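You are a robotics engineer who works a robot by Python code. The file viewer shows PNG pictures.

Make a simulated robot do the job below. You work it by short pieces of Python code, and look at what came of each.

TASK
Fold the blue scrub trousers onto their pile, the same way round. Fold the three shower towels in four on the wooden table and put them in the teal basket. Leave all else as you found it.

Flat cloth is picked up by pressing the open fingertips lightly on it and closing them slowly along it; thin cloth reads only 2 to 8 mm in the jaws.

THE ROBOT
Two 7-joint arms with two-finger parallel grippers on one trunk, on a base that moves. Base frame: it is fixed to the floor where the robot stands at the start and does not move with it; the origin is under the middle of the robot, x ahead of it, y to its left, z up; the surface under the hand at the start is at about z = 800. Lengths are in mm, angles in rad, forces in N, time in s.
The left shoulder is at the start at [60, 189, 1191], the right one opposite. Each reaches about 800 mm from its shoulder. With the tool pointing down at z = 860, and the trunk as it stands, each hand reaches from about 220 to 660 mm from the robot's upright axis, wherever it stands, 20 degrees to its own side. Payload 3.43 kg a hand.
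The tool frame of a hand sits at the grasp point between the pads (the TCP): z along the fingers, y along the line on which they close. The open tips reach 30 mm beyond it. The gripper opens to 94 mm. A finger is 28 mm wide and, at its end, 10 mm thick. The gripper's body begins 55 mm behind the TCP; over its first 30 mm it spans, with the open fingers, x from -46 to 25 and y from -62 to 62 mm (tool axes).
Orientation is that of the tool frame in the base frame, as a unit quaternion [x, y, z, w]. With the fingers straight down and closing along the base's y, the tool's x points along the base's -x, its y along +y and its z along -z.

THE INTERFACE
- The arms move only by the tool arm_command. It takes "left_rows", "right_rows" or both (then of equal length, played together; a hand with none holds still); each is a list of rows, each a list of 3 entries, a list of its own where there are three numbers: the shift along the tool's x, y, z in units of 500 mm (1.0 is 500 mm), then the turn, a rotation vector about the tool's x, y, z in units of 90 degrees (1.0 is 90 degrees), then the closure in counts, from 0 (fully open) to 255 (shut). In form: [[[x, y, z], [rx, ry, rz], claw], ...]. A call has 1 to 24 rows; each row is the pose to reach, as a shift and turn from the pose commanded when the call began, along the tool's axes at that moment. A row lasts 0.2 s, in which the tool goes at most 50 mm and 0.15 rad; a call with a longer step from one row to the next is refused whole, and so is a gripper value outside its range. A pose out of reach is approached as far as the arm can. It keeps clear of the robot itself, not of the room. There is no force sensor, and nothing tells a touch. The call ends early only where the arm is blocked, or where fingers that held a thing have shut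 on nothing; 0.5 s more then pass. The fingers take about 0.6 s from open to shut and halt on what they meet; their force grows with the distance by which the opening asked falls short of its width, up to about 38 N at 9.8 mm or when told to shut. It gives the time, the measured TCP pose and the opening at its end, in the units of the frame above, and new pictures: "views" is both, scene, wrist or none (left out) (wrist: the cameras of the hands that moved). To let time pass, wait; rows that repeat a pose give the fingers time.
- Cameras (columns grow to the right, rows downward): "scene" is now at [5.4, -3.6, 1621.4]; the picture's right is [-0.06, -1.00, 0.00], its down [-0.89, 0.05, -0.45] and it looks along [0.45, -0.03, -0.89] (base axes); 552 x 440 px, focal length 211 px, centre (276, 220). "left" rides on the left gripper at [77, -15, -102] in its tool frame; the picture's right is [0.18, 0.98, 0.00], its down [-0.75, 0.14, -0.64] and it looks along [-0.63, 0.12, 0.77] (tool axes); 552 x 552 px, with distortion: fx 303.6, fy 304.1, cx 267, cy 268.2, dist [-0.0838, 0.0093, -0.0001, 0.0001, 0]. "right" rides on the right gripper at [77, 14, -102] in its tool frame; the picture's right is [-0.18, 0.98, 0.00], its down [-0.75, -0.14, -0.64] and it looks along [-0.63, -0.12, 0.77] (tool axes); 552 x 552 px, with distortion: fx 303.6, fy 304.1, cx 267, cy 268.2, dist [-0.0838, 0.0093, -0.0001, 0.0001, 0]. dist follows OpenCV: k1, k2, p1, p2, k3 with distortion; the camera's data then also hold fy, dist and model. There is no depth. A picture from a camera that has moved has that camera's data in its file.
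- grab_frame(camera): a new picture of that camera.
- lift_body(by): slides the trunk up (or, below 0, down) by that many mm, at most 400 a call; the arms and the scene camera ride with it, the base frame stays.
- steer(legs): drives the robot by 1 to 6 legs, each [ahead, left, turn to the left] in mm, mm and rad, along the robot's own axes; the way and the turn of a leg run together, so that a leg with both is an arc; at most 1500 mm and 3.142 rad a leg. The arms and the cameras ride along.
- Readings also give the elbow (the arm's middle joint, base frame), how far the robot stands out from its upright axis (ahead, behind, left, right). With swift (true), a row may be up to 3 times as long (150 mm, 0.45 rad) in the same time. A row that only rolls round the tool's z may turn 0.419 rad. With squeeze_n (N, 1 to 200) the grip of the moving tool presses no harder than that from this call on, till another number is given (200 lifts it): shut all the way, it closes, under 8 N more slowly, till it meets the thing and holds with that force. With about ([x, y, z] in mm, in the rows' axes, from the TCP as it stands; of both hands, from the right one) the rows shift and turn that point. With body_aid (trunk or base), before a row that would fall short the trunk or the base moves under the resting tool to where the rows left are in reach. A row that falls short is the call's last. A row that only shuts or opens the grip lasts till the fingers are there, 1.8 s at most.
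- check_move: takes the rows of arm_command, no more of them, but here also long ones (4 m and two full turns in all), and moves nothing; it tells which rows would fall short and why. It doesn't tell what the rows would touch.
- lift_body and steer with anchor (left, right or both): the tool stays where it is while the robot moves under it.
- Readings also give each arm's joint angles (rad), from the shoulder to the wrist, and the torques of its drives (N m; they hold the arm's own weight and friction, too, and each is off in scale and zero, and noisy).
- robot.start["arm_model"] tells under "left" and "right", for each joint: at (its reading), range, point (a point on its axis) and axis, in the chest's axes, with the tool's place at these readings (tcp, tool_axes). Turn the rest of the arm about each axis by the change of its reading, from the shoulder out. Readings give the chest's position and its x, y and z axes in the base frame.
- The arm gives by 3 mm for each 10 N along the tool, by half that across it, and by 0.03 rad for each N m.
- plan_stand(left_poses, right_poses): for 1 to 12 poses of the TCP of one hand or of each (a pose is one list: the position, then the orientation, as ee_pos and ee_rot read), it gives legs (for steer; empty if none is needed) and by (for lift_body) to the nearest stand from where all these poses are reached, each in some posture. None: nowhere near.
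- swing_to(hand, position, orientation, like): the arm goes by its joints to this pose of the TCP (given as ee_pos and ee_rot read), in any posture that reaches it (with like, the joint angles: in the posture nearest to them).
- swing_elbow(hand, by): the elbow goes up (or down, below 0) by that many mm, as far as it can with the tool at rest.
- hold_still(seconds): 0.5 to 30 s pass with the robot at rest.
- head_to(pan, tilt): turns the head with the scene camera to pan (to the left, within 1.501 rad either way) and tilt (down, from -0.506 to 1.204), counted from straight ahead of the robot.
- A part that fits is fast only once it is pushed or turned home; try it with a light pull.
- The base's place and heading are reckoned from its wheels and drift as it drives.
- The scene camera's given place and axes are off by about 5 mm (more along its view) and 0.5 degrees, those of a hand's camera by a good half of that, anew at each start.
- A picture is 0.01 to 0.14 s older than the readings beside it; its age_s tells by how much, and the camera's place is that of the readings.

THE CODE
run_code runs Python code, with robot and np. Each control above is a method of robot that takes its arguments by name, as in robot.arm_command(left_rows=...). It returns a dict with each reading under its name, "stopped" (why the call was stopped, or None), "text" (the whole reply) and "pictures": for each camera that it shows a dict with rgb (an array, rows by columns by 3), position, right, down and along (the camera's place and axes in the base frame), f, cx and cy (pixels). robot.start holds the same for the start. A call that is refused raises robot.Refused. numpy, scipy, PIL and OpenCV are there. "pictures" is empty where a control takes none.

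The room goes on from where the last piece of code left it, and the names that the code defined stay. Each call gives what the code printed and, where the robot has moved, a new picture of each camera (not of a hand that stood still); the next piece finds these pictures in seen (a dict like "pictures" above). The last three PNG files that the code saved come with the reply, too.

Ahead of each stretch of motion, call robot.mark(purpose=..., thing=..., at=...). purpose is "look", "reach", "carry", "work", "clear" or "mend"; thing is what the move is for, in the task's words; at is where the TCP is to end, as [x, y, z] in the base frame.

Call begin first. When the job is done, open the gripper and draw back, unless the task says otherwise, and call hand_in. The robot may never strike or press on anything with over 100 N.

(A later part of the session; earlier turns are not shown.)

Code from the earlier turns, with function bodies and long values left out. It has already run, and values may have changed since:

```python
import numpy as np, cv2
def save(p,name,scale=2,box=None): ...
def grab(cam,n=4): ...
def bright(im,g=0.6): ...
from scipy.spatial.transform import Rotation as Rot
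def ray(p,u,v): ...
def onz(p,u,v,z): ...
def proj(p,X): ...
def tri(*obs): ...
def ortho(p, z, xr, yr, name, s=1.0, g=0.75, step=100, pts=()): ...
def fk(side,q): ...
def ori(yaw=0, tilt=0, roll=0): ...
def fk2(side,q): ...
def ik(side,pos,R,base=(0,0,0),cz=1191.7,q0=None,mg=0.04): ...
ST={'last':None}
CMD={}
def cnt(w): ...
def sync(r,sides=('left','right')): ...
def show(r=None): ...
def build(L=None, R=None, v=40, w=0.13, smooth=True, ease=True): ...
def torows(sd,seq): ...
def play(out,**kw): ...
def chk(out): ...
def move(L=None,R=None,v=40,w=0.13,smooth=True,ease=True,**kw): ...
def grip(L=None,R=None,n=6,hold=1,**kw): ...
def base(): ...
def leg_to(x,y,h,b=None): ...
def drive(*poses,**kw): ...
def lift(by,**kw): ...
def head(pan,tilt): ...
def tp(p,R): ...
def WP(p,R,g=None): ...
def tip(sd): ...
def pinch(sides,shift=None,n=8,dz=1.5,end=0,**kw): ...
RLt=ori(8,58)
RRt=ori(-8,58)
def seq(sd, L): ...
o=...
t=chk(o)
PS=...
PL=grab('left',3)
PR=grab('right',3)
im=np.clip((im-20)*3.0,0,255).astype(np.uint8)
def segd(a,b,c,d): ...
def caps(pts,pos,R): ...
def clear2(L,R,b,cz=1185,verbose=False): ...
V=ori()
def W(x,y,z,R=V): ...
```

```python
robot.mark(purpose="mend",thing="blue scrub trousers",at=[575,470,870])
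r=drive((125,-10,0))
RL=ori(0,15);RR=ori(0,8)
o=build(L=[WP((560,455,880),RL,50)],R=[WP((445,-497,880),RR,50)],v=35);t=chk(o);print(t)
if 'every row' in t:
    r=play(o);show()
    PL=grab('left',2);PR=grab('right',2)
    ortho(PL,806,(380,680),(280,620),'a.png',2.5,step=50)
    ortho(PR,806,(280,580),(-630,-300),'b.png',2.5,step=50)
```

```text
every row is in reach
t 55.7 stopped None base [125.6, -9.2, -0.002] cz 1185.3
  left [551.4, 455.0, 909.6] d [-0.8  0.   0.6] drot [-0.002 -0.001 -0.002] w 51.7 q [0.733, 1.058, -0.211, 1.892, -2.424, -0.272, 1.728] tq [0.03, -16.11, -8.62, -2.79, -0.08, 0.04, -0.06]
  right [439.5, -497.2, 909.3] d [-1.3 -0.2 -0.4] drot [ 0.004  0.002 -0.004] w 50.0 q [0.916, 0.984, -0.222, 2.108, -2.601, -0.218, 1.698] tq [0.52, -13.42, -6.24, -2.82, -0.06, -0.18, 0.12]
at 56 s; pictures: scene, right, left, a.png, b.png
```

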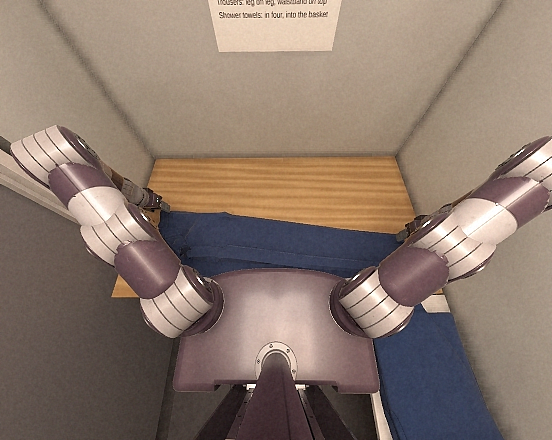

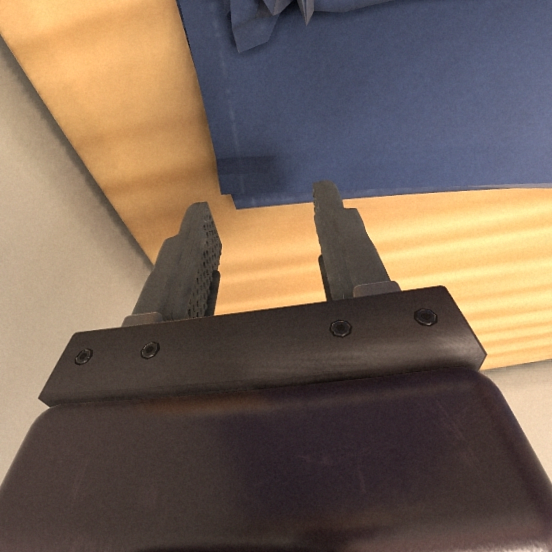

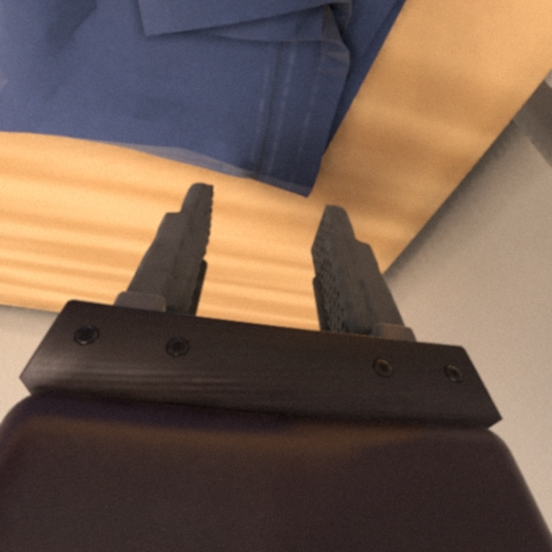

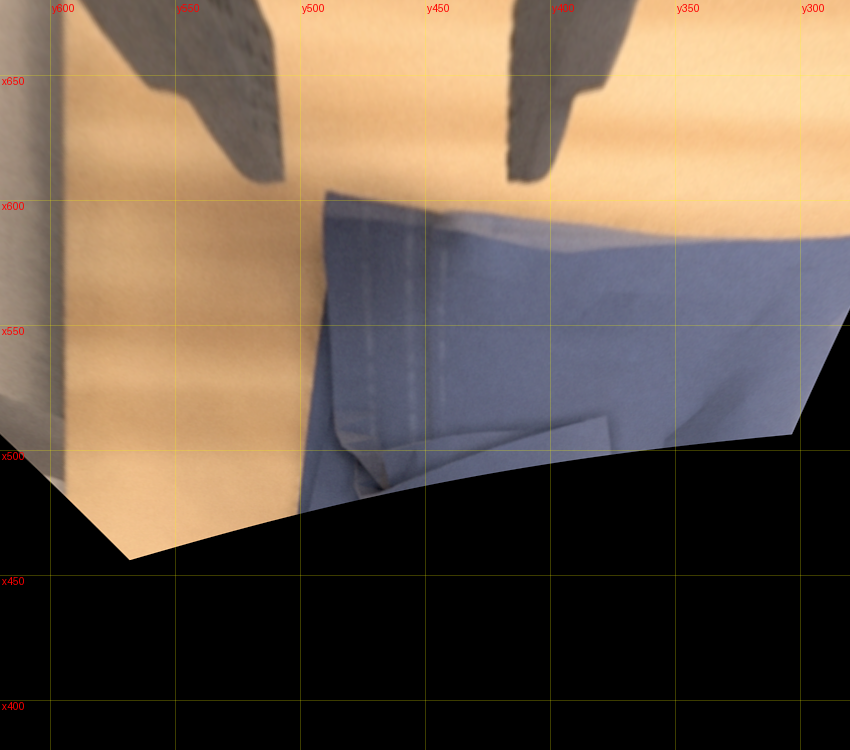

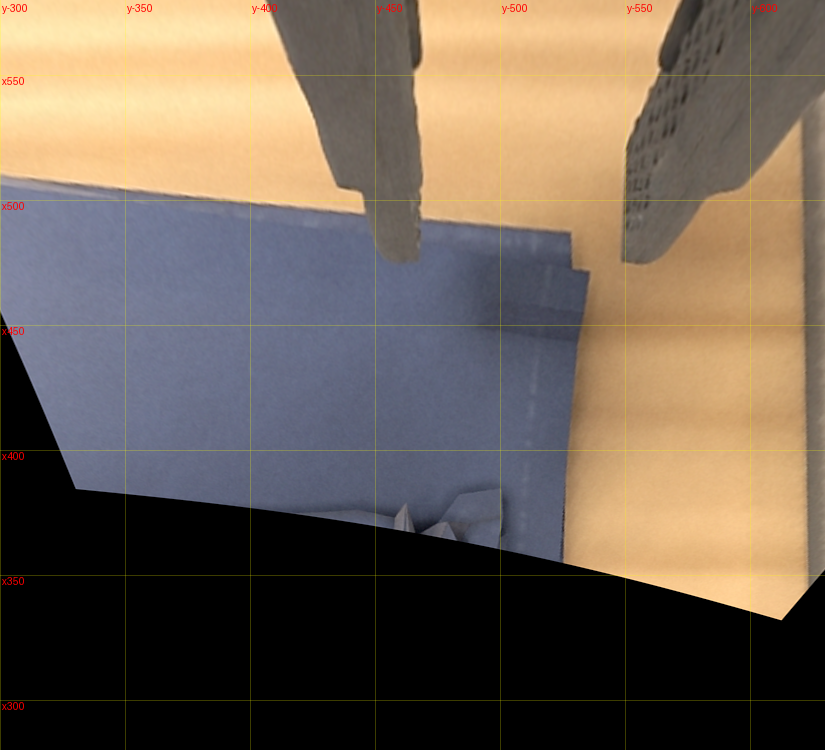

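```python
r=move(L=[WP((578,452,830),RL),WP((578,452,805),RL)],R=[WP((457,-494,830),RR),WP((457,-494,805),RR)],v=22);show()
r=pinch(('left','right'),{'left':(0,-16,0),'right':(0,16,0)},n=6,dz=1);show()
r=move(L=[WP((540,436,900),RL)],R=[WP((420,-478,900),RR)],v=30);show()
PS=grab('scene');save(bright(PS['rgb']),'a.png',4,(110,150,450,300))
```

```text
t 57.4 stopped None base [125.6, -9.2, -0.002] cz 1185.7
  left [569.5, 452.6, 837.3] d [-0.7  0.6  3.3] drot [ 0.002 -0.003 -0.002] w 50.0 q [0.7, 1.251, -0.164, 1.714, -2.241, -0.215, 1.571] tq [-0.13, -13.18, -6.73, -1.74, -0.06, 0.02, -0.05]
  right [450.7, -494.5, 836.3] d [-2.1 -0.5  1.6] drot [ 0.004 -0.003 -0.002] w 50.0 q [0.888, 1.166, -0.14, 1.955, -2.162, -0.134, 1.283] tq [0.79, -11.67, -4.95, -2.06, 0.08, 0.02, 0.06]
t 59.5 stopped None base [125.6, -9.2, -0.002] cz 1185.6
  left [569.9, 437.3, 838.9] d [-0.3  1.3  3.9] drot [ 0.01  -0.001  0.001] w 5.9 q [0.667, 1.218, -0.134, 1.751, -2.115, -0.18, 1.475] tq [-1.21, -13.18, -5.91, -0.86, -0.11, -0.46, 0.06]
  right [451.0, -479.0, 837.1] d [-1.8 -1.   1.4] drot [-0.004 -0.003 -0.004] w 7.4 q [0.859, 1.082, -0.002, 1.937, -1.829, -0.108, 0.977] tq [-0.14, -10.87, -5.02, -1.27, -0.1, -0.53, 0.08]
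t 60.7 stopped None base [125.6, -9.2, -0.002] cz 1185.4
  left [531.7, 435.2, 929.6] d [-0.5 -0.8  0.6] drot [ 0.002  0.005 -0.002] w 5.6 q [0.726, 0.935, -0.162, 2.011, -2.339, -0.234, 1.644] tq [-0.11, -15.34, -9.0, -3.2, -0.11, 0.32, -0.02]
  right [414.2, -477.1, 929.8] d [-1.6  0.9  0.1] drot [ 0.004 -0.003 -0.004] w 7.4 q [0.942, 0.866, -0.182, 2.238, -2.436, -0.182, 1.51] tq [0.54, -12.14, -6.76, -4.01, -0.11, 0.31, 0.03]
at 62 s; pictures: scene, right, left, a.png
```

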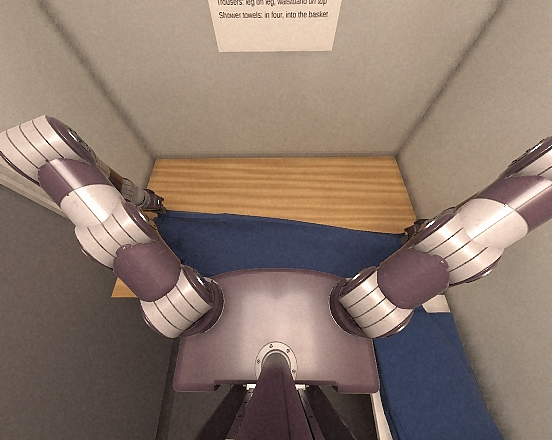

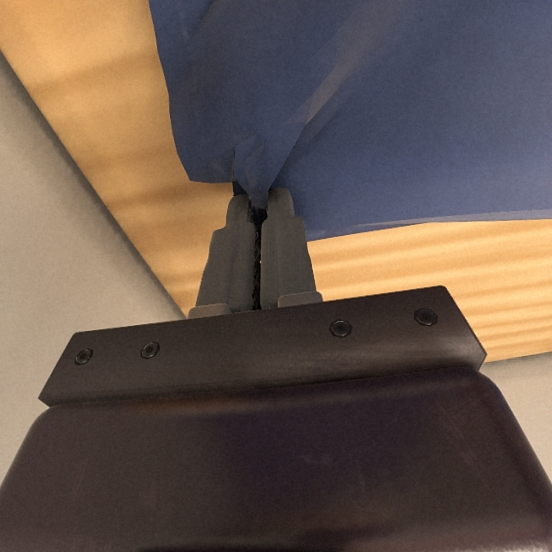

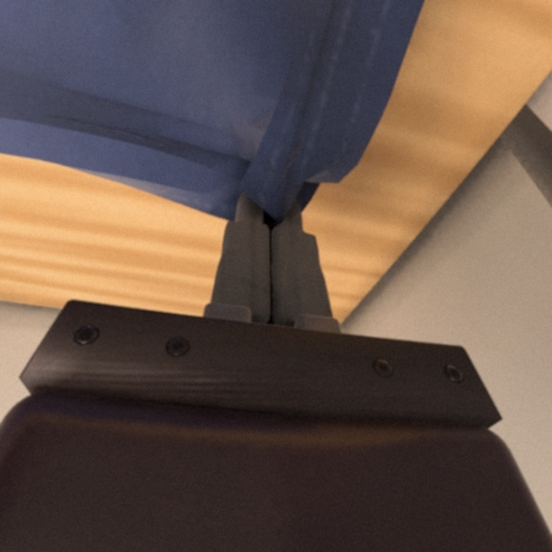

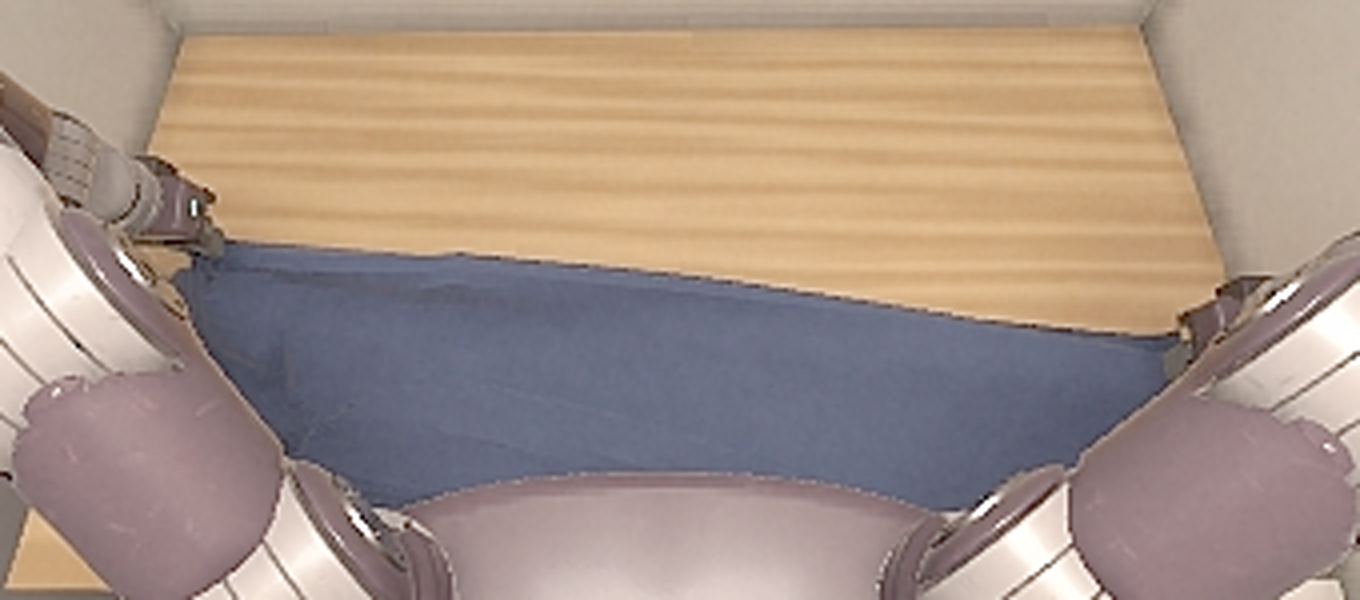

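```python
o=build(L=[WP((530,440,1030),ori(0,22)),WP((560,445,1150),ori(0,30))],R=[WP((440,-478,1020),ori(0,16)),WP((490,-476,1110),ori(0,25))],v=35);t=chk(o);print(t)
if 'every row' in t:
    r=play(o);show()
    PS=grab('scene');save(bright(PS['rgb'],0.5),'a.png',4,(110,110,450,300))
```

```text
every row is in reach
t 64.1 stopped None base [125.6, -9.2, -0.002] cz 1185.4
  left [545.1, 443.8, 1175.5] d [ 0.1 -1.2 -0.5] drot [-0.003  0.002  0.003] w 5.6 q [0.81, 0.461, -0.311, 2.028, -2.529, -0.681, 1.909] tq [1.13, -12.66, -9.17, -6.25, 0.34, 0.9, -0.06]
  right [475.9, -475.0, 1136.1] d [-1.4  1.  -1.1] drot [ 0.007  0.003 -0.005] w 7.2 q [0.929, 0.443, -0.325, 2.206, -2.536, -0.642, 1.756] tq [1.78, -10.18, -6.8, -6.65, 0.3, 0.52, 0.0]
at 67 s; pictures: scene, right, left, a.png
```

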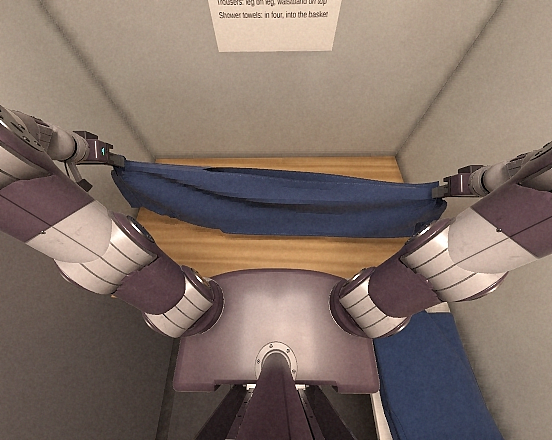

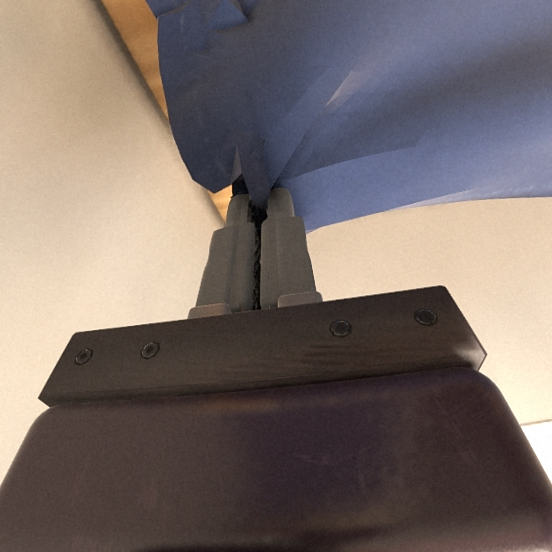

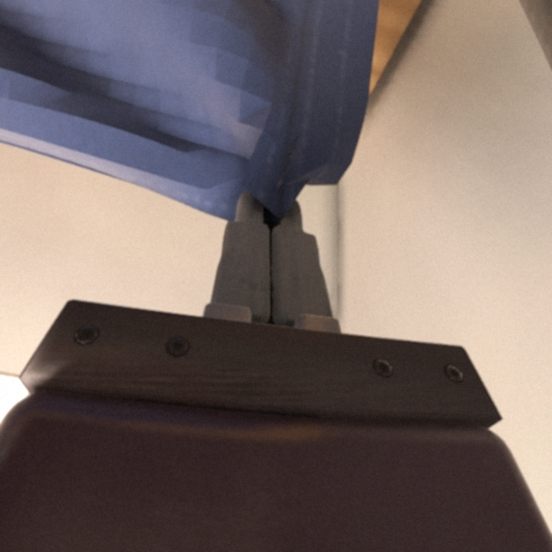

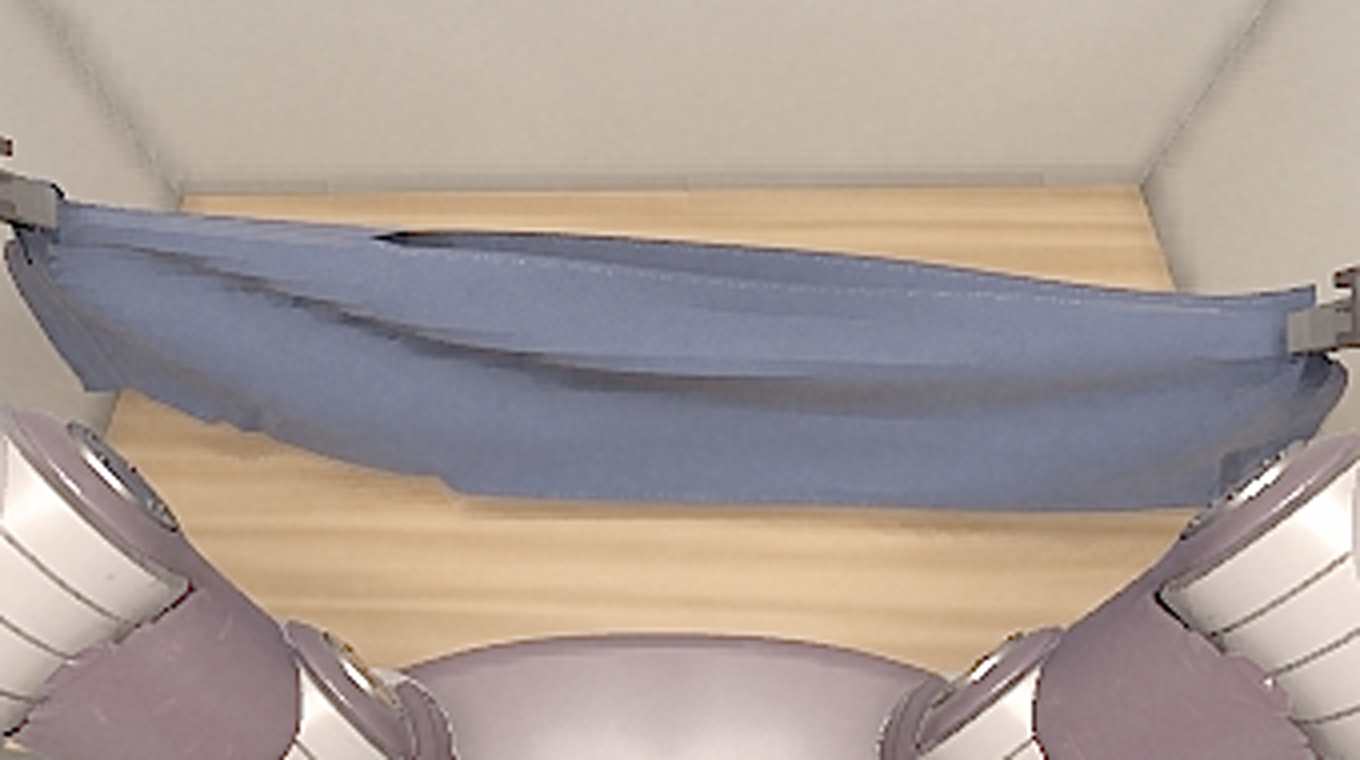

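```python
robot.mark(purpose="mend",thing="blue scrub trousers",at=[630,455,840])
def pair(xl,zl,tl,xr,zr,tr,yr,D=924):
    dy=np.sqrt(D*D-(xl-xr)**2-(zl-zr)**2)
    return WP((xl,yr+dy,zl),ori(0,tl)),WP((xr,yr,zr),ori(0,tr))
ps=[pair(440,1150,25,410,1060,20,-468),pair(355,1135,18,345,1020,14,-462),pair(400,1075,15,375,975,12,-460),pair(520,950,15,450,895,10,-458),pair(605,850,15,500,835,8,-458),pair(635,814,15,520,814,8,-458)]
o=build(L=[p[0] for p in ps],R=[p[1] for p in ps],v=28);t=chk(o);print(t,len(o['left']))
if 'every row' in t:
    r=play(o);show()
    PS=grab('scene');ortho(PS,805,(200,800),(-700,700),'a.png',1.0,g=0.5)
```

```text
every row is in reach 25
t 73.5 stopped None base [125.6, -9.2, -0.002] cz 1185.3
  left [626.2, 458.1, 843.7] d [-1.  -0.7  0.7] drot [0.    0.001 0.   ] w 5.6 q [0.632, 1.302, -0.136, 1.449, -2.683, -0.351, 2.093] tq [0.1, -18.19, -10.0, -3.91, 0.0, 0.47, 0.01]
  right [514.8, -458.3, 844.0] d [-1.  -0.3  0.3] drot [ 0.006 -0.003  0.004] w 7.2 q [0.707, 1.136, -0.093, 1.861, -2.513, -0.164, 1.812] tq [0.29, -14.06, -7.47, -3.81, 0.01, 0.1, 0.09]
at 74 s; pictures: scene, right, left, a.png
```

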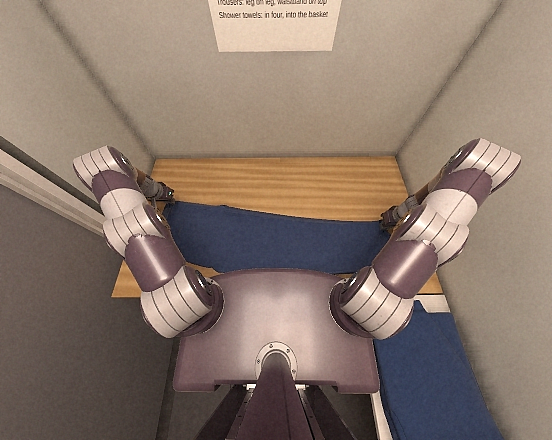

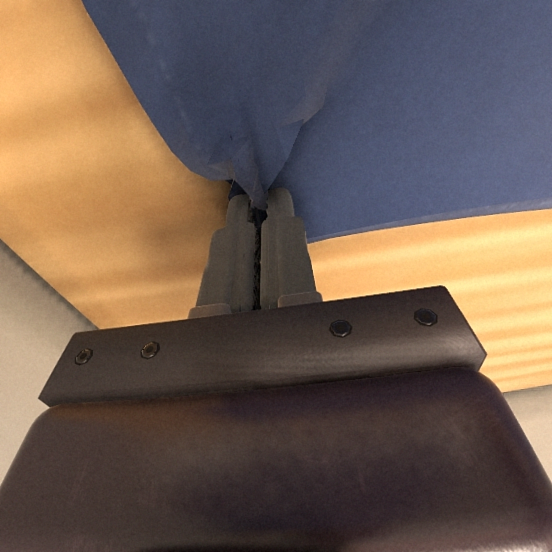

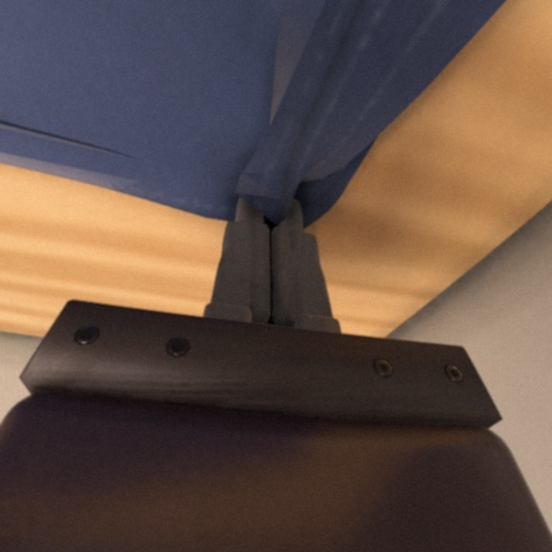

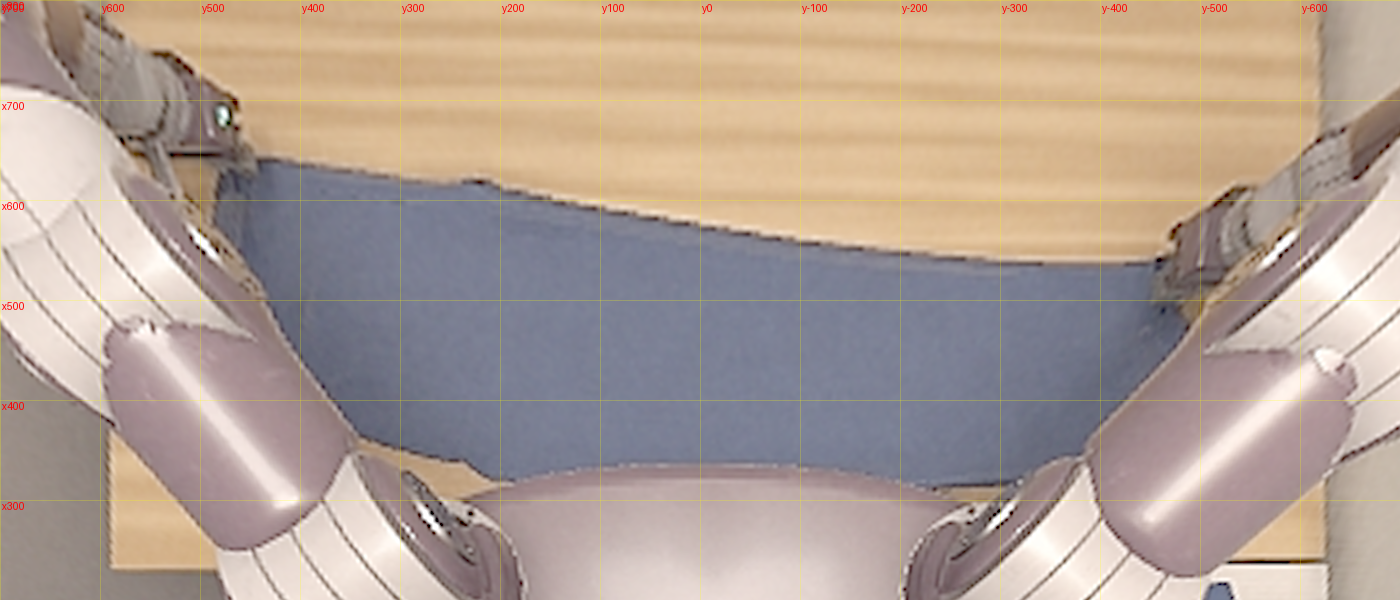

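```python
robot.mark(purpose="clear",thing="blue scrub trousers",at=[560,440,960])
def unpinch(sides,shift,z,w=52,n=4):
    out={}
    for sd in sides:
        R_=CMD[sd][1];t0=tip(sd);t1=t0.copy();t1[2]=z[sd] if isinstance(z,dict) else z;sh=np.array(shift[sd],float)
        out[sd]=[WP(t1,R_,0),WP(t1,R_,0)]+[WP(t1+sh*(i+1)/n,R_,6+(w-6)*(i+1)/n) for i in range(n)]+[WP(t1+sh+[0,0,12],R_,w)]
    return out
o=unpinch(('left','right'),{'left':(0,24,0),'right':(0,-24,0)},{'left':807,'right':806})
r=play(o);show()
r=move(L=[WP((620,475,870),ori(0,12)),WP((540,450,930),ori(0,5))],R=[WP((505,-478,870),ori(0,6)),WP((410,-470,930),ori(0,0))],v=40);show()
PL=grab('left',2);PR=grab('right',2)
ortho(PL,806,(380,720),(200,620),'a.png',2.2,step=50)
ortho(PR,806,(250,600),(-630,-200),'b.png',2.2,step=50)
```

```text
t 75.3 stopped None base [125.6, -9.2, -0.002] cz 1185.2
  left [626.6, 482.4, 848.5] d [-0.6 -0.4  0.5] drot [ 0.     0.001 -0.002] w 52.4 q [0.672, 1.33, -0.155, 1.375, -2.73, -0.415, 2.107] tq [-0.38, -18.42, -9.93, -3.37, -0.1, 0.2, 0.0]
  right [514.9, -482.4, 848.0] d [-0.9 -0.4  0.3] drot [-0.    -0.     0.002] w 52.4 q [0.749, 1.161, -0.127, 1.812, -2.679, -0.215, 1.939] tq [0.09, -14.29, -6.95, -3.23, -0.05, -0.05, 0.12]
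t 76.8 stopped None base [125.6, -9.2, -0.002] cz 1185.3
  left [609.8, 473.3, 903.6] d [ 72.4  23.3 -56.3] drot [ 0.002 -0.119 -0.002] w 52.4 q [0.665, 1.159, -0.155, 1.52, -2.862, -0.469, 2.238] tq [-0.05, -17.48, -9.68, -3.75, -0.05, 0.07, -0.03]
  right [499.8, -477.5, 895.5] d [ 89.8  -7.5 -64.5] drot [ 0.006 -0.108 -0.   ] w 52.4 q [0.756, 1.021, -0.143, 1.922, -2.85, -0.278, 2.103] tq [0.36, -14.14, -6.82, -3.27, 0.07, -0.04, 0.05]
at 77 s; pictures: scene, right, left, a.png, b.png
```

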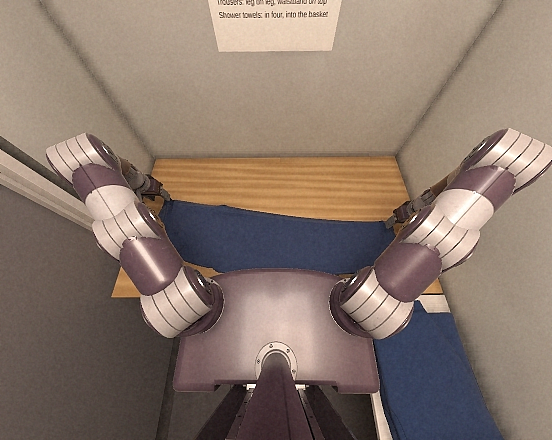

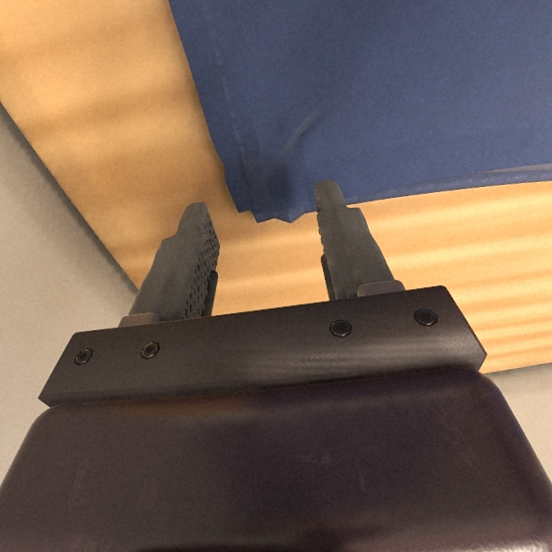

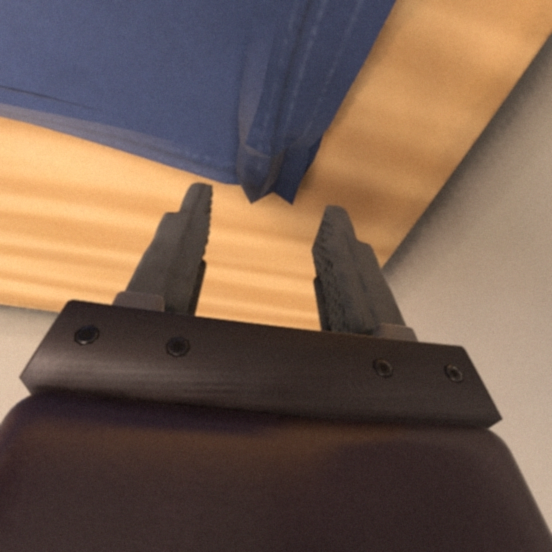

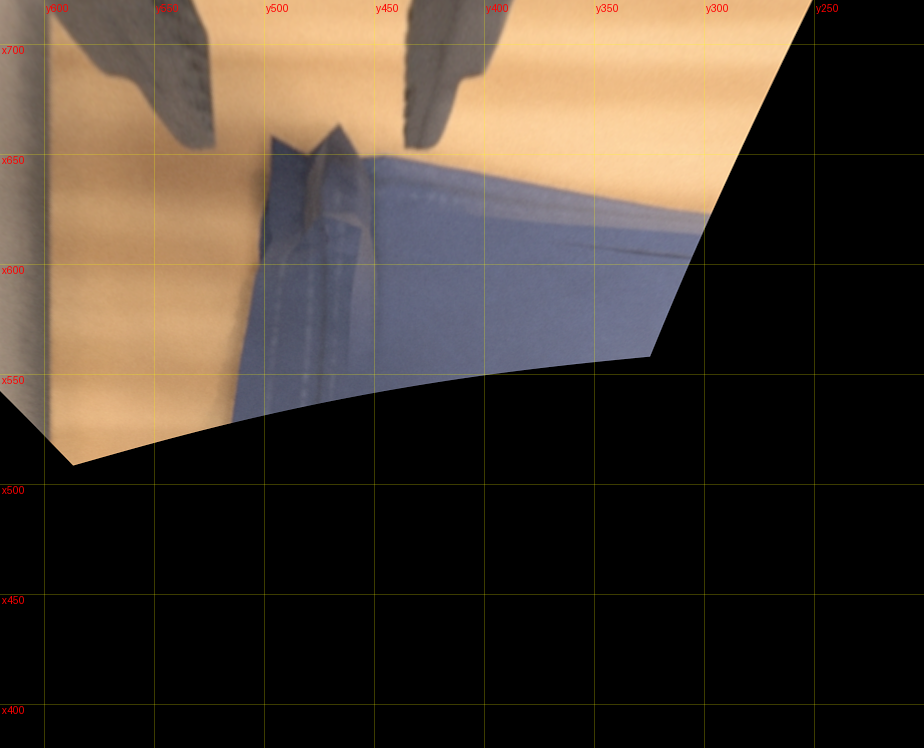

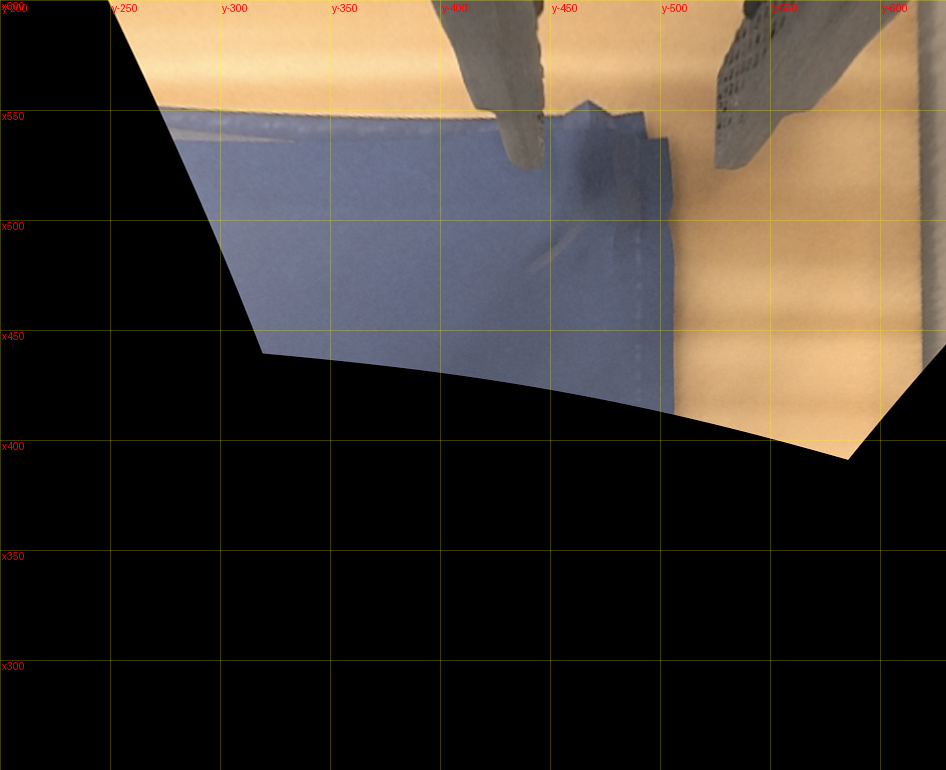

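```python
print(r['text'][-300:]);sync(r)
def play(out,**kw):
    N=len(next(iter(out.values())));k=int(np.ceil(N/24));m=int(np.ceil(N/k))
    for i in range(0,N,m):
        a={sd+'_rows':torows(sd,q[i:i+m]) for sd,q in out.items()}
        r=robot.arm_command(**a,**kw);ST['last']=r
        for sd,q in out.items(): CMD[sd]=list(q[i:i+m][-1])
        off=max(np.linalg.norm(np.array(r[sd+'_ee_pos'])-CMD[sd][0]) for sd in out)
        ro=max((Rot.from_quat(r[sd+'_ee_rot'])*CMD[sd][1].inv()).magnitude() for sd in out)
        if r['stopped'] or off>14 or ro>0.08:
            print('STOPPED/SHORT',r['stopped'],r['text'][-250:]);show(r);sync(r,tuple(out));raise RuntimeError('short')
    return r
def go(o,**kw):
    t=chk(o)
    if 'every row' not in t: print(t);raise RuntimeError('not in reach')
    return play(o,**kw)
def move(L=None,R=None,v=40,w=0.13,smooth=True,ease=True,**kw):
    return go(build(L,R,v,w,smooth,ease),**kw)
def rebase(w,bfrom,bto):
    # pose that rides with the base: given in the world with base at bfrom -> world with base at bto
    dR=Rot.from_euler('z',bto[2]-bfrom[2]);p=dR.apply(np.array(w[0])-[bfrom[0],bfrom[1],0])+[bto[0],bto[1],0]
    return (p,dR*w[1])+tuple(w[2:])
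def cz(): return ST['last']['chest position'][2]
def swingpath(sd,w,q1=None,n=9):
    q0=np.array(ST['last'][sd+'_joint angles']);b=base()
    if q1 is None: q1,e,_=ik(sd,w[0],w[1],b,cz());print(sd,'ik err',round(e,1),q1.round(2))
    Rb=Rot.from_euler('z',b[2])
    for t in np.linspace(0,1,n):
        p,Rr,pts=fk2(sd,q0+(q1-q0)*t);print('   ',(Rb.apply(p+30*Rr[:,2])+[b[0],b[1],cz()]).round(0),end='')
    print();return q1
def swing(sd,w,q1):
    r=robot.swing_to(hand=sd,position=[float(a) for a in w[0]],orientation=[float(a) for a in w[1].as_quat()],like=[float(a) for a in q1]);sync(r,(sd,));return r
B_HEM=(130,-15,np.radians(-58))
wl=rebase(WP((520,-450,900),ori(0,0)),B_HEM,base());wr=rebase(WP((350,-460,900),ori(0,10)),B_HEM,base())
print(wl[0],wr[0]);ql=swingpath('left',wl);qr=swingpath('right',wr)
for b in[(130,-15,-58),(140,-15,-62)]:
    print(clear2(WP((522,-470,805),ori(0,0)),WP((352,-470,805),ori(0,10)),b,verbose=True))
for b in[(40,0,-10),(60,100,-20),(60,200,-30),(80,150,-25)]:
    print(b,clear2(WP((545,130,815),ori(0,0)),WP((375,130,815),ori(0,10)),b),clear2(WP((535,-220,1040),ori(0,0)),WP((365,-220,1040),ori(0,10)),b))
```

```text
ol's z of: [0.873, -5.061]
trunk travel left (down, up): [-757.0, 233.0]
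robot x, y, heading: [125.6, -9.2, -0.002]
stands out: [520.0, 250.0, 540.0, 520.0]
chest position: [126.4, -12.4, 1185.3]
chest axes: [[1.0, -0.0027, -0.0009], [0.0027, 1.0, 0.0], [0.0009, 0.0, 1.0]]
head pan, tilt: [0.0, 1.1]
[701.36873136  89.87253901 930.        ] [616.69475045 -63.84364976 929.54423259]
left ik err 0.0 [-0.17  1.06  0.14  1.1   0.    0.85  1.18]
    [614. 477. 874.]    [698. 451. 894.]    [760. 429. 918.]    [797. 409. 936.]    [810. 381. 943.]    [803. 339. 936.]    [780. 278. 920.]    [745. 194. 905.]    [701.  90. 900.]
right ik err 0.0 [-0.25  0.7   0.4   1.51  0.3   0.42 -1.03]
    [ 503. -474.  865.]    [ 570. -446.  875.]    [ 622. -417.  887.]    [ 658. -384.  896.]    [ 676. -343.  901.]    [ 679. -292.  901.]    [ 668. -227.  899.]    [ 648. -149.  896.]    [619. -59. 900.]
[array([-0.18,  1.4 ,  0.06,  0.84,  0.  ,  0.84,  1.19]), array([-0.24,  1.16,  0.02,  1.6 , -2.67, -0.27,  1.91])]
([0.0, 0.0], 54, 259)
[array([-0.12,  1.31,  0.13,  0.95,  0.  ,  0.76,  1.21]), array([-0.29,  1.04,  0.29,  1.39,  0.4 ,  0.32, -1.17])]
([0.0, 0.0], 54, 250)
(40, 0, -10) ([0.0, 0.0], -18, 54) ([51.0, 0.0], 54, 121)
(60, 100, -20) ([0.0, 0.0], -16, 38) ([67.3, 0.0], 54, 159)
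(60, 200, -30) ([0.0, 0.0], 9, 66) ([97.5, 0.0], 54, 243)
(80, 150, -25) ([0.0, 0.0], -6, 32) ([75.2, 0.0], 54, 183)
at 77 s; pictures: none, as the robot has not moved
```

```python
robot.mark(purpose="reach",thing="blue scrub trousers (hems)",at=[522,-475,840])
B_HEM=(135,-12,np.radians(-60))
wl=rebase(WP((515,-455,900),ori(0,0)),B_HEM,base());wr=rebase(WP((345,-460,900),ori(0,8)),B_HEM,base())
ql,e,_=ik('left',wl[0],wl[1],base(),cz(),q0=[-0.17,0.9,0.4,1.0,0,0.8,1.18]);qr,e2,_=ik('right',wr[0],wr[1],base(),cz(),q0=[-0.25,0.7,0.4,1.5,0.2,0.42,-1.0]);print(e,e2,ql.round(2),qr.round(2))
r=swing('right',wr,qr);r=swing('left',wl,ql);show()
PS=grab('scene');ortho(PS,805,(200,800),(-700,700),'a.png',1.0,g=0.5)
r=drive(B_HEM);show();print(r['text'][-80:])
PL=grab('left',2);PR=grab('right',2)
ortho(PL,806,(250,600),(-630,-200),'b.png',2.2,step=50)
ortho(PR,806,(200,550),(-630,-200),'c.png',2.2,step=50)
```

```text
0.013455493852952718 0.0029172301965931214 [-0.16  0.95  0.37  0.95  0.    0.87  1.2 ] [-0.28  0.72  0.39  1.48  0.22  0.46 -0.96]
t 84.7 stopped None base [125.6, -9.2, -0.002] cz 1185.3
  left [699.5, 97.4, 930.0] d [0. 0. 0.] drot [0. 0. 0.] w 52.4 q [-0.148, 1.206, -0.208, 1.34, 0.002, 0.805, 1.194] tq [0.13, -17.6, -10.27, -4.29, -0.16, 0.04, -0.02]
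  right [616.4, -57.0, 929.6] d [ 0.1 -0.7  0.3] drot [0. 0. 0.] w 52.4 q [-0.284, 0.724, 0.374, 1.496, 0.215, 0.457, -0.953] tq [0.39, -13.62, -8.23, -4.35, 0.06, -0.2, 0.07]
t 87.8 stopped None base [135.5, -16.0, -1.031] cz 1185.4
  left [524.3, -450.9, 929.8] d [0. 0. 0.] drot [0. 0. 0.] w 52.4 q [-0.148, 1.206, -0.208, 1.342, 0.002, 0.805, 1.196] tq [-0.03, -18.49, -10.08, -3.8, -0.02, -0.08, -0.05]
  right [348.8, -459.3, 929.6] d [0. 0. 0.] drot [0. 0. 0.] w 52.4 q [-0.284, 0.724, 0.372, 1.496, 0.215, 0.457, -0.953] tq [0.31, -13.47, -8.34, -4.28, -0.03, -0.17, 0.13]
], [0.8594, 0.5113, -0.0003], [0.0009, -0.0009, 1.0]]
head pan, tilt: [0.0, 1.1]
at 88 s; pictures: scene, right, left, a.png, b.png, c.png
```

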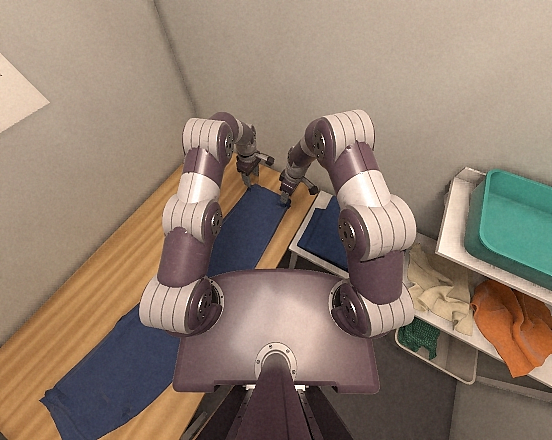

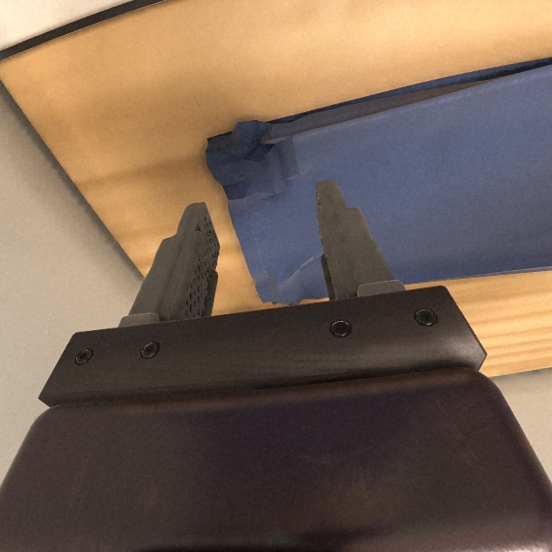

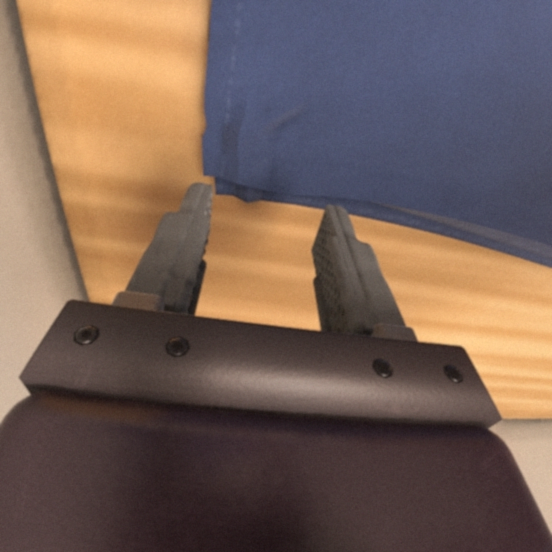

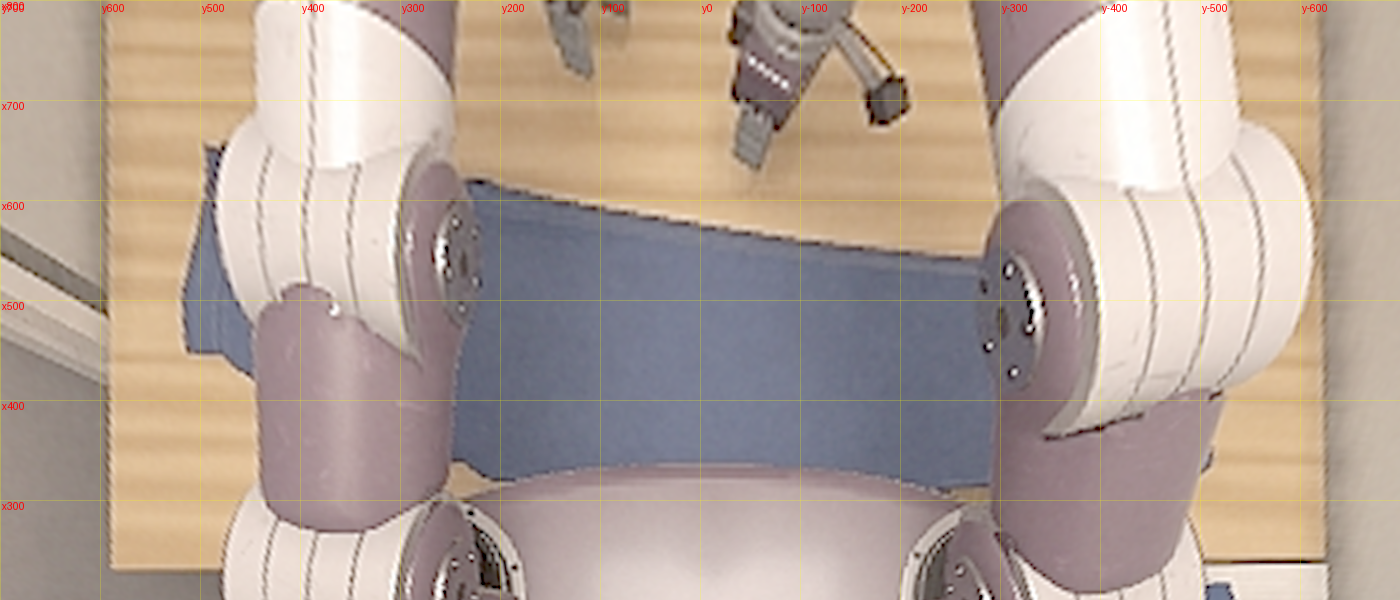

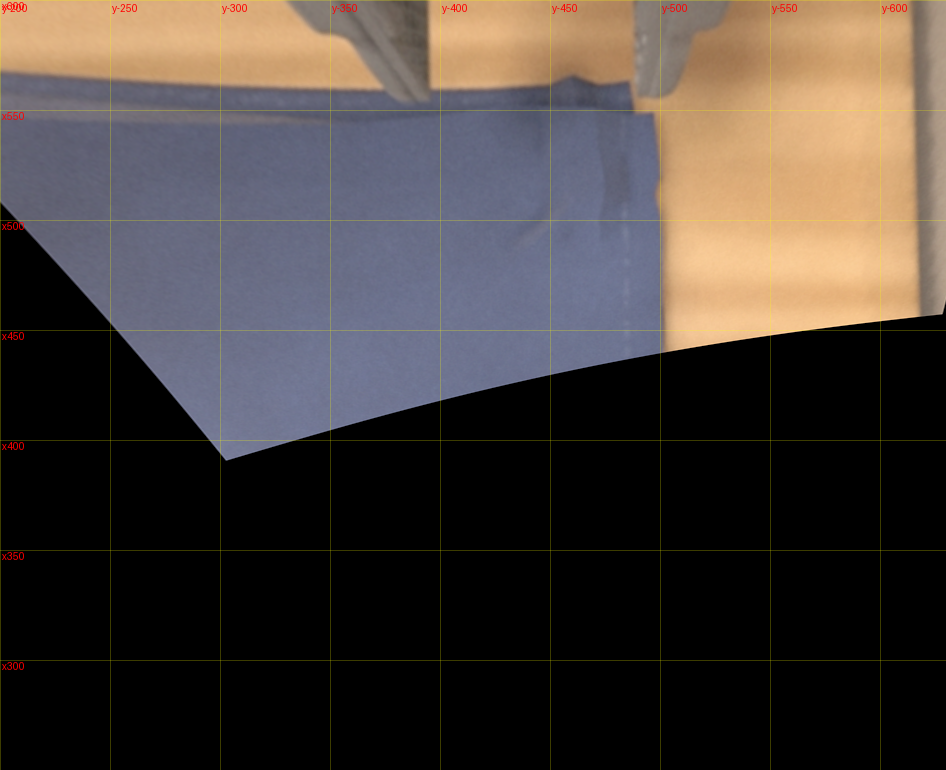

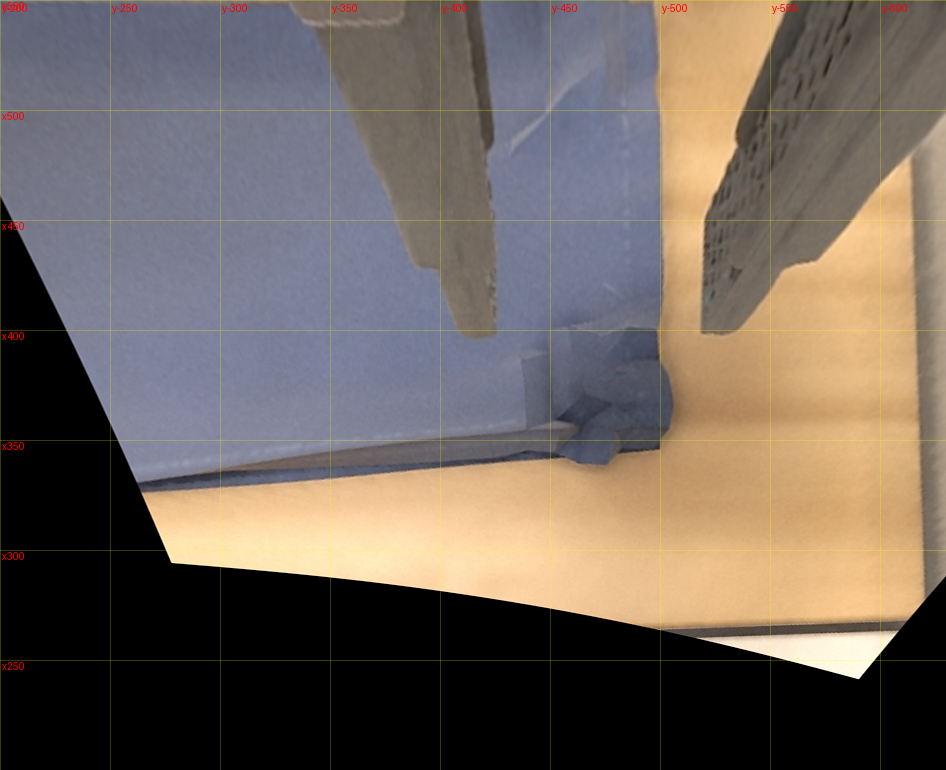

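```python
PS=grab('scene');ortho(PS,805,(200,800),(-700,700),'a.png',1.0,g=0.5)
bh=(135.5,-16,-59)
for y,z,ro in[(-453,806,0),(-300,960,-5),(-185,1060,-10),(-150,1040,-10)]:
    print(y,clear2(WP((528,y,z),ori(0,0,ro)),WP((372,y,z),ori(0,10,ro)),bh))
for b in[(60,100,-25),(70,150,-30),(80,180,-35),(80,120,-35),(90,100,-40)]:
    print(b,[clear2(WP((x+156,y,z),ori(0,-2,ro)),WP((x,y,z),ori(0,10,ro)),b) for x,y,z,ro in[(365,-150,1040,-20),(370,-30,930,-10),(375,90,820,0)]])
```

```text
-453 ([0.0, 0.0], 40, 246)
-300 ([0.0, 0.0], 40, 143)
-185 ([0.0, 0.0], 39, 67)
-150 ([0.0, 0.0], 26, 31)
(60, 100, -25) [([0.0, 0.0], 43, 129), ([0.0, 0.0], 44, 77), ([0.0, 0.0], -7, 43)]
(70, 150, -30) [([0.0, 0.0], 43, 151), ([0.0, 0.0], 44, 93), ([0.0, 0.0], 6, 51)]
(80, 180, -35) [([0.0, 0.0], 43, 168), ([0.0, 0.0], 44, 104), ([0.0, 0.0], 16, 55)]
(80, 120, -35) [([0.0, 0.0], 43, 136), ([0.0, 0.0], 44, 70), ([0.0, 0.0], 1, 22)]
(90, 100, -40) [([0.0, 0.0], 43, 123), ([0.0, 0.0], 44, 48), ([0.0, 0.0], -17, 1)]
at 88 s; pictures: a.png
```

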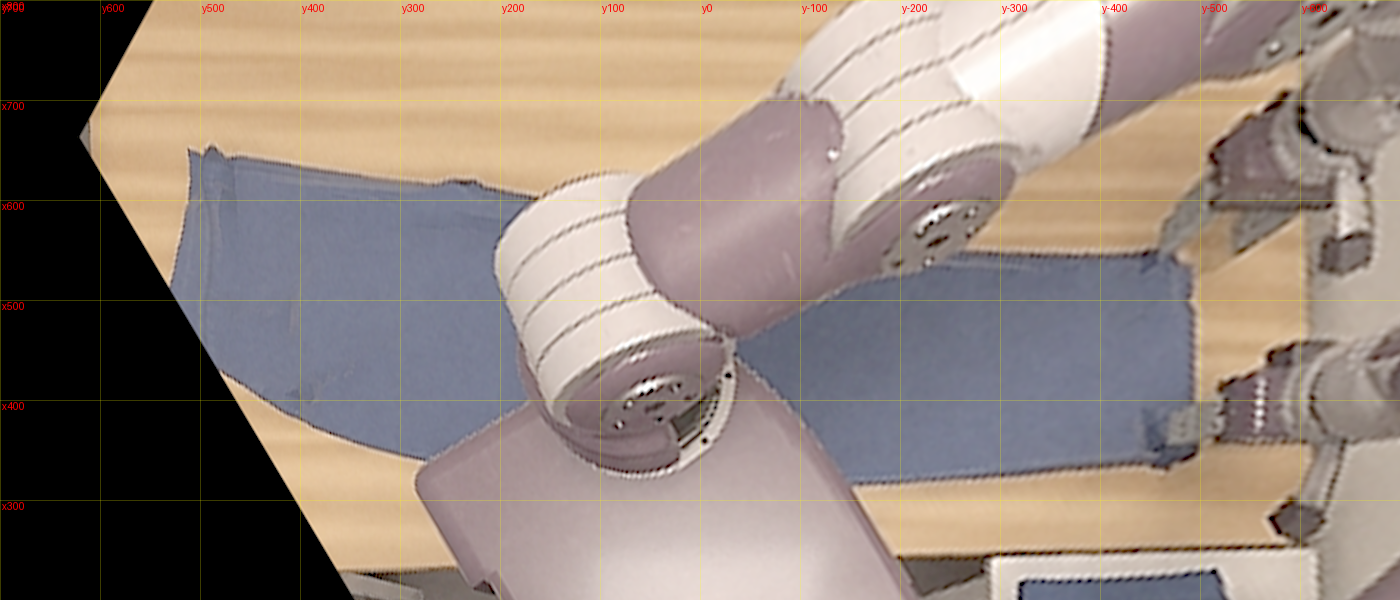

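```python
RL=ori(0,-2);RR=ori(0,10)
r=move(L=[WP((528,-471,835),RL,44),WP((528,-471,804),RL,44)],R=[WP((373,-472,835),RR,44),WP((373,-472,805),RR,44)],v=25);show()
r=pinch(('left','right'),{'left':(0,17,0),'right':(0,17,0)},n=6,dz=1);show()
robot.mark(purpose="work",thing="blue scrub trousers (hem fold)",at=[531,95,850])
r=move(L=[WP((528,-385,885),ori(0,-2,-3))],R=[WP((373,-385,885),ori(0,10,-3))],v=30);show()
```

```text
t 89.1 stopped None base [135.5, -16.0, -1.031] cz 1185.7
  left [529.4, -471.1, 835.0] d [ 0.4 -0.1  1. ] drot [ 0.    -0.001  0.006] w 44.5 q [-0.143, 1.517, -0.197, 1.004, 0.042, 0.831, 1.154] tq [-0.2, -17.15, -9.5, -3.46, -0.08, 0.0, 0.0]
  right [367.7, -471.6, 836.1] d [-0.1  0.4  1.6] drot [-0.004 -0.002  0.002] w 44.5 q [-0.281, 1.0, 0.401, 1.271, 0.342, 0.356, -1.068] tq [0.26, -12.86, -6.03, -2.72, 0.09, 0.03, 0.06]
t 90.7 stopped None base [135.5, -16.0, -1.031] cz 1185.4
  left [529.0, -455.6, 837.0] d [-0.  -1.6  2. ] drot [-0.006  0.001  0.004] w 8.5 q [-0.129, 1.438, -0.162, 1.129, 0.051, 0.747, 1.129] tq [0.39, -16.05, -8.62, -2.75, -0.26, 0.2, -0.07]
  right [367.8, -454.9, 836.3] d [0.  0.1 0.8] drot [-0.006  0.     0.001] w 4.3 q [-0.311, 0.965, 0.428, 1.312, 0.361, 0.319, -1.063] tq [-0.04, -13.31, -6.68, -2.9, 0.07, 0.1, 0.08]
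t 93.2 stopped None base [135.5, -16.0, -1.031] cz 1185.4
  left [528.1, -383.1, 914.2] d [-0.9  0.3 -0.7] drot [-0.002  0.001  0.001] w 6.5 q [-0.059, 1.005, -0.052, 1.653, 0.119, 0.508, 0.991] tq [0.11, -16.34, -9.23, -3.09, -0.07, -0.07, -0.03]
  right [368.4, -383.7, 914.5] d [ 0.6 -0.3 -0. ] drot [0.004 0.006 0.001] w 4.3 q [-0.468, 0.656, 0.44, 1.646, 0.211, 0.234, -0.763] tq [0.4, -12.54, -7.65, -3.83, 0.06, -0.27, 0.07]
at 93 s; pictures: scene, right, left
```

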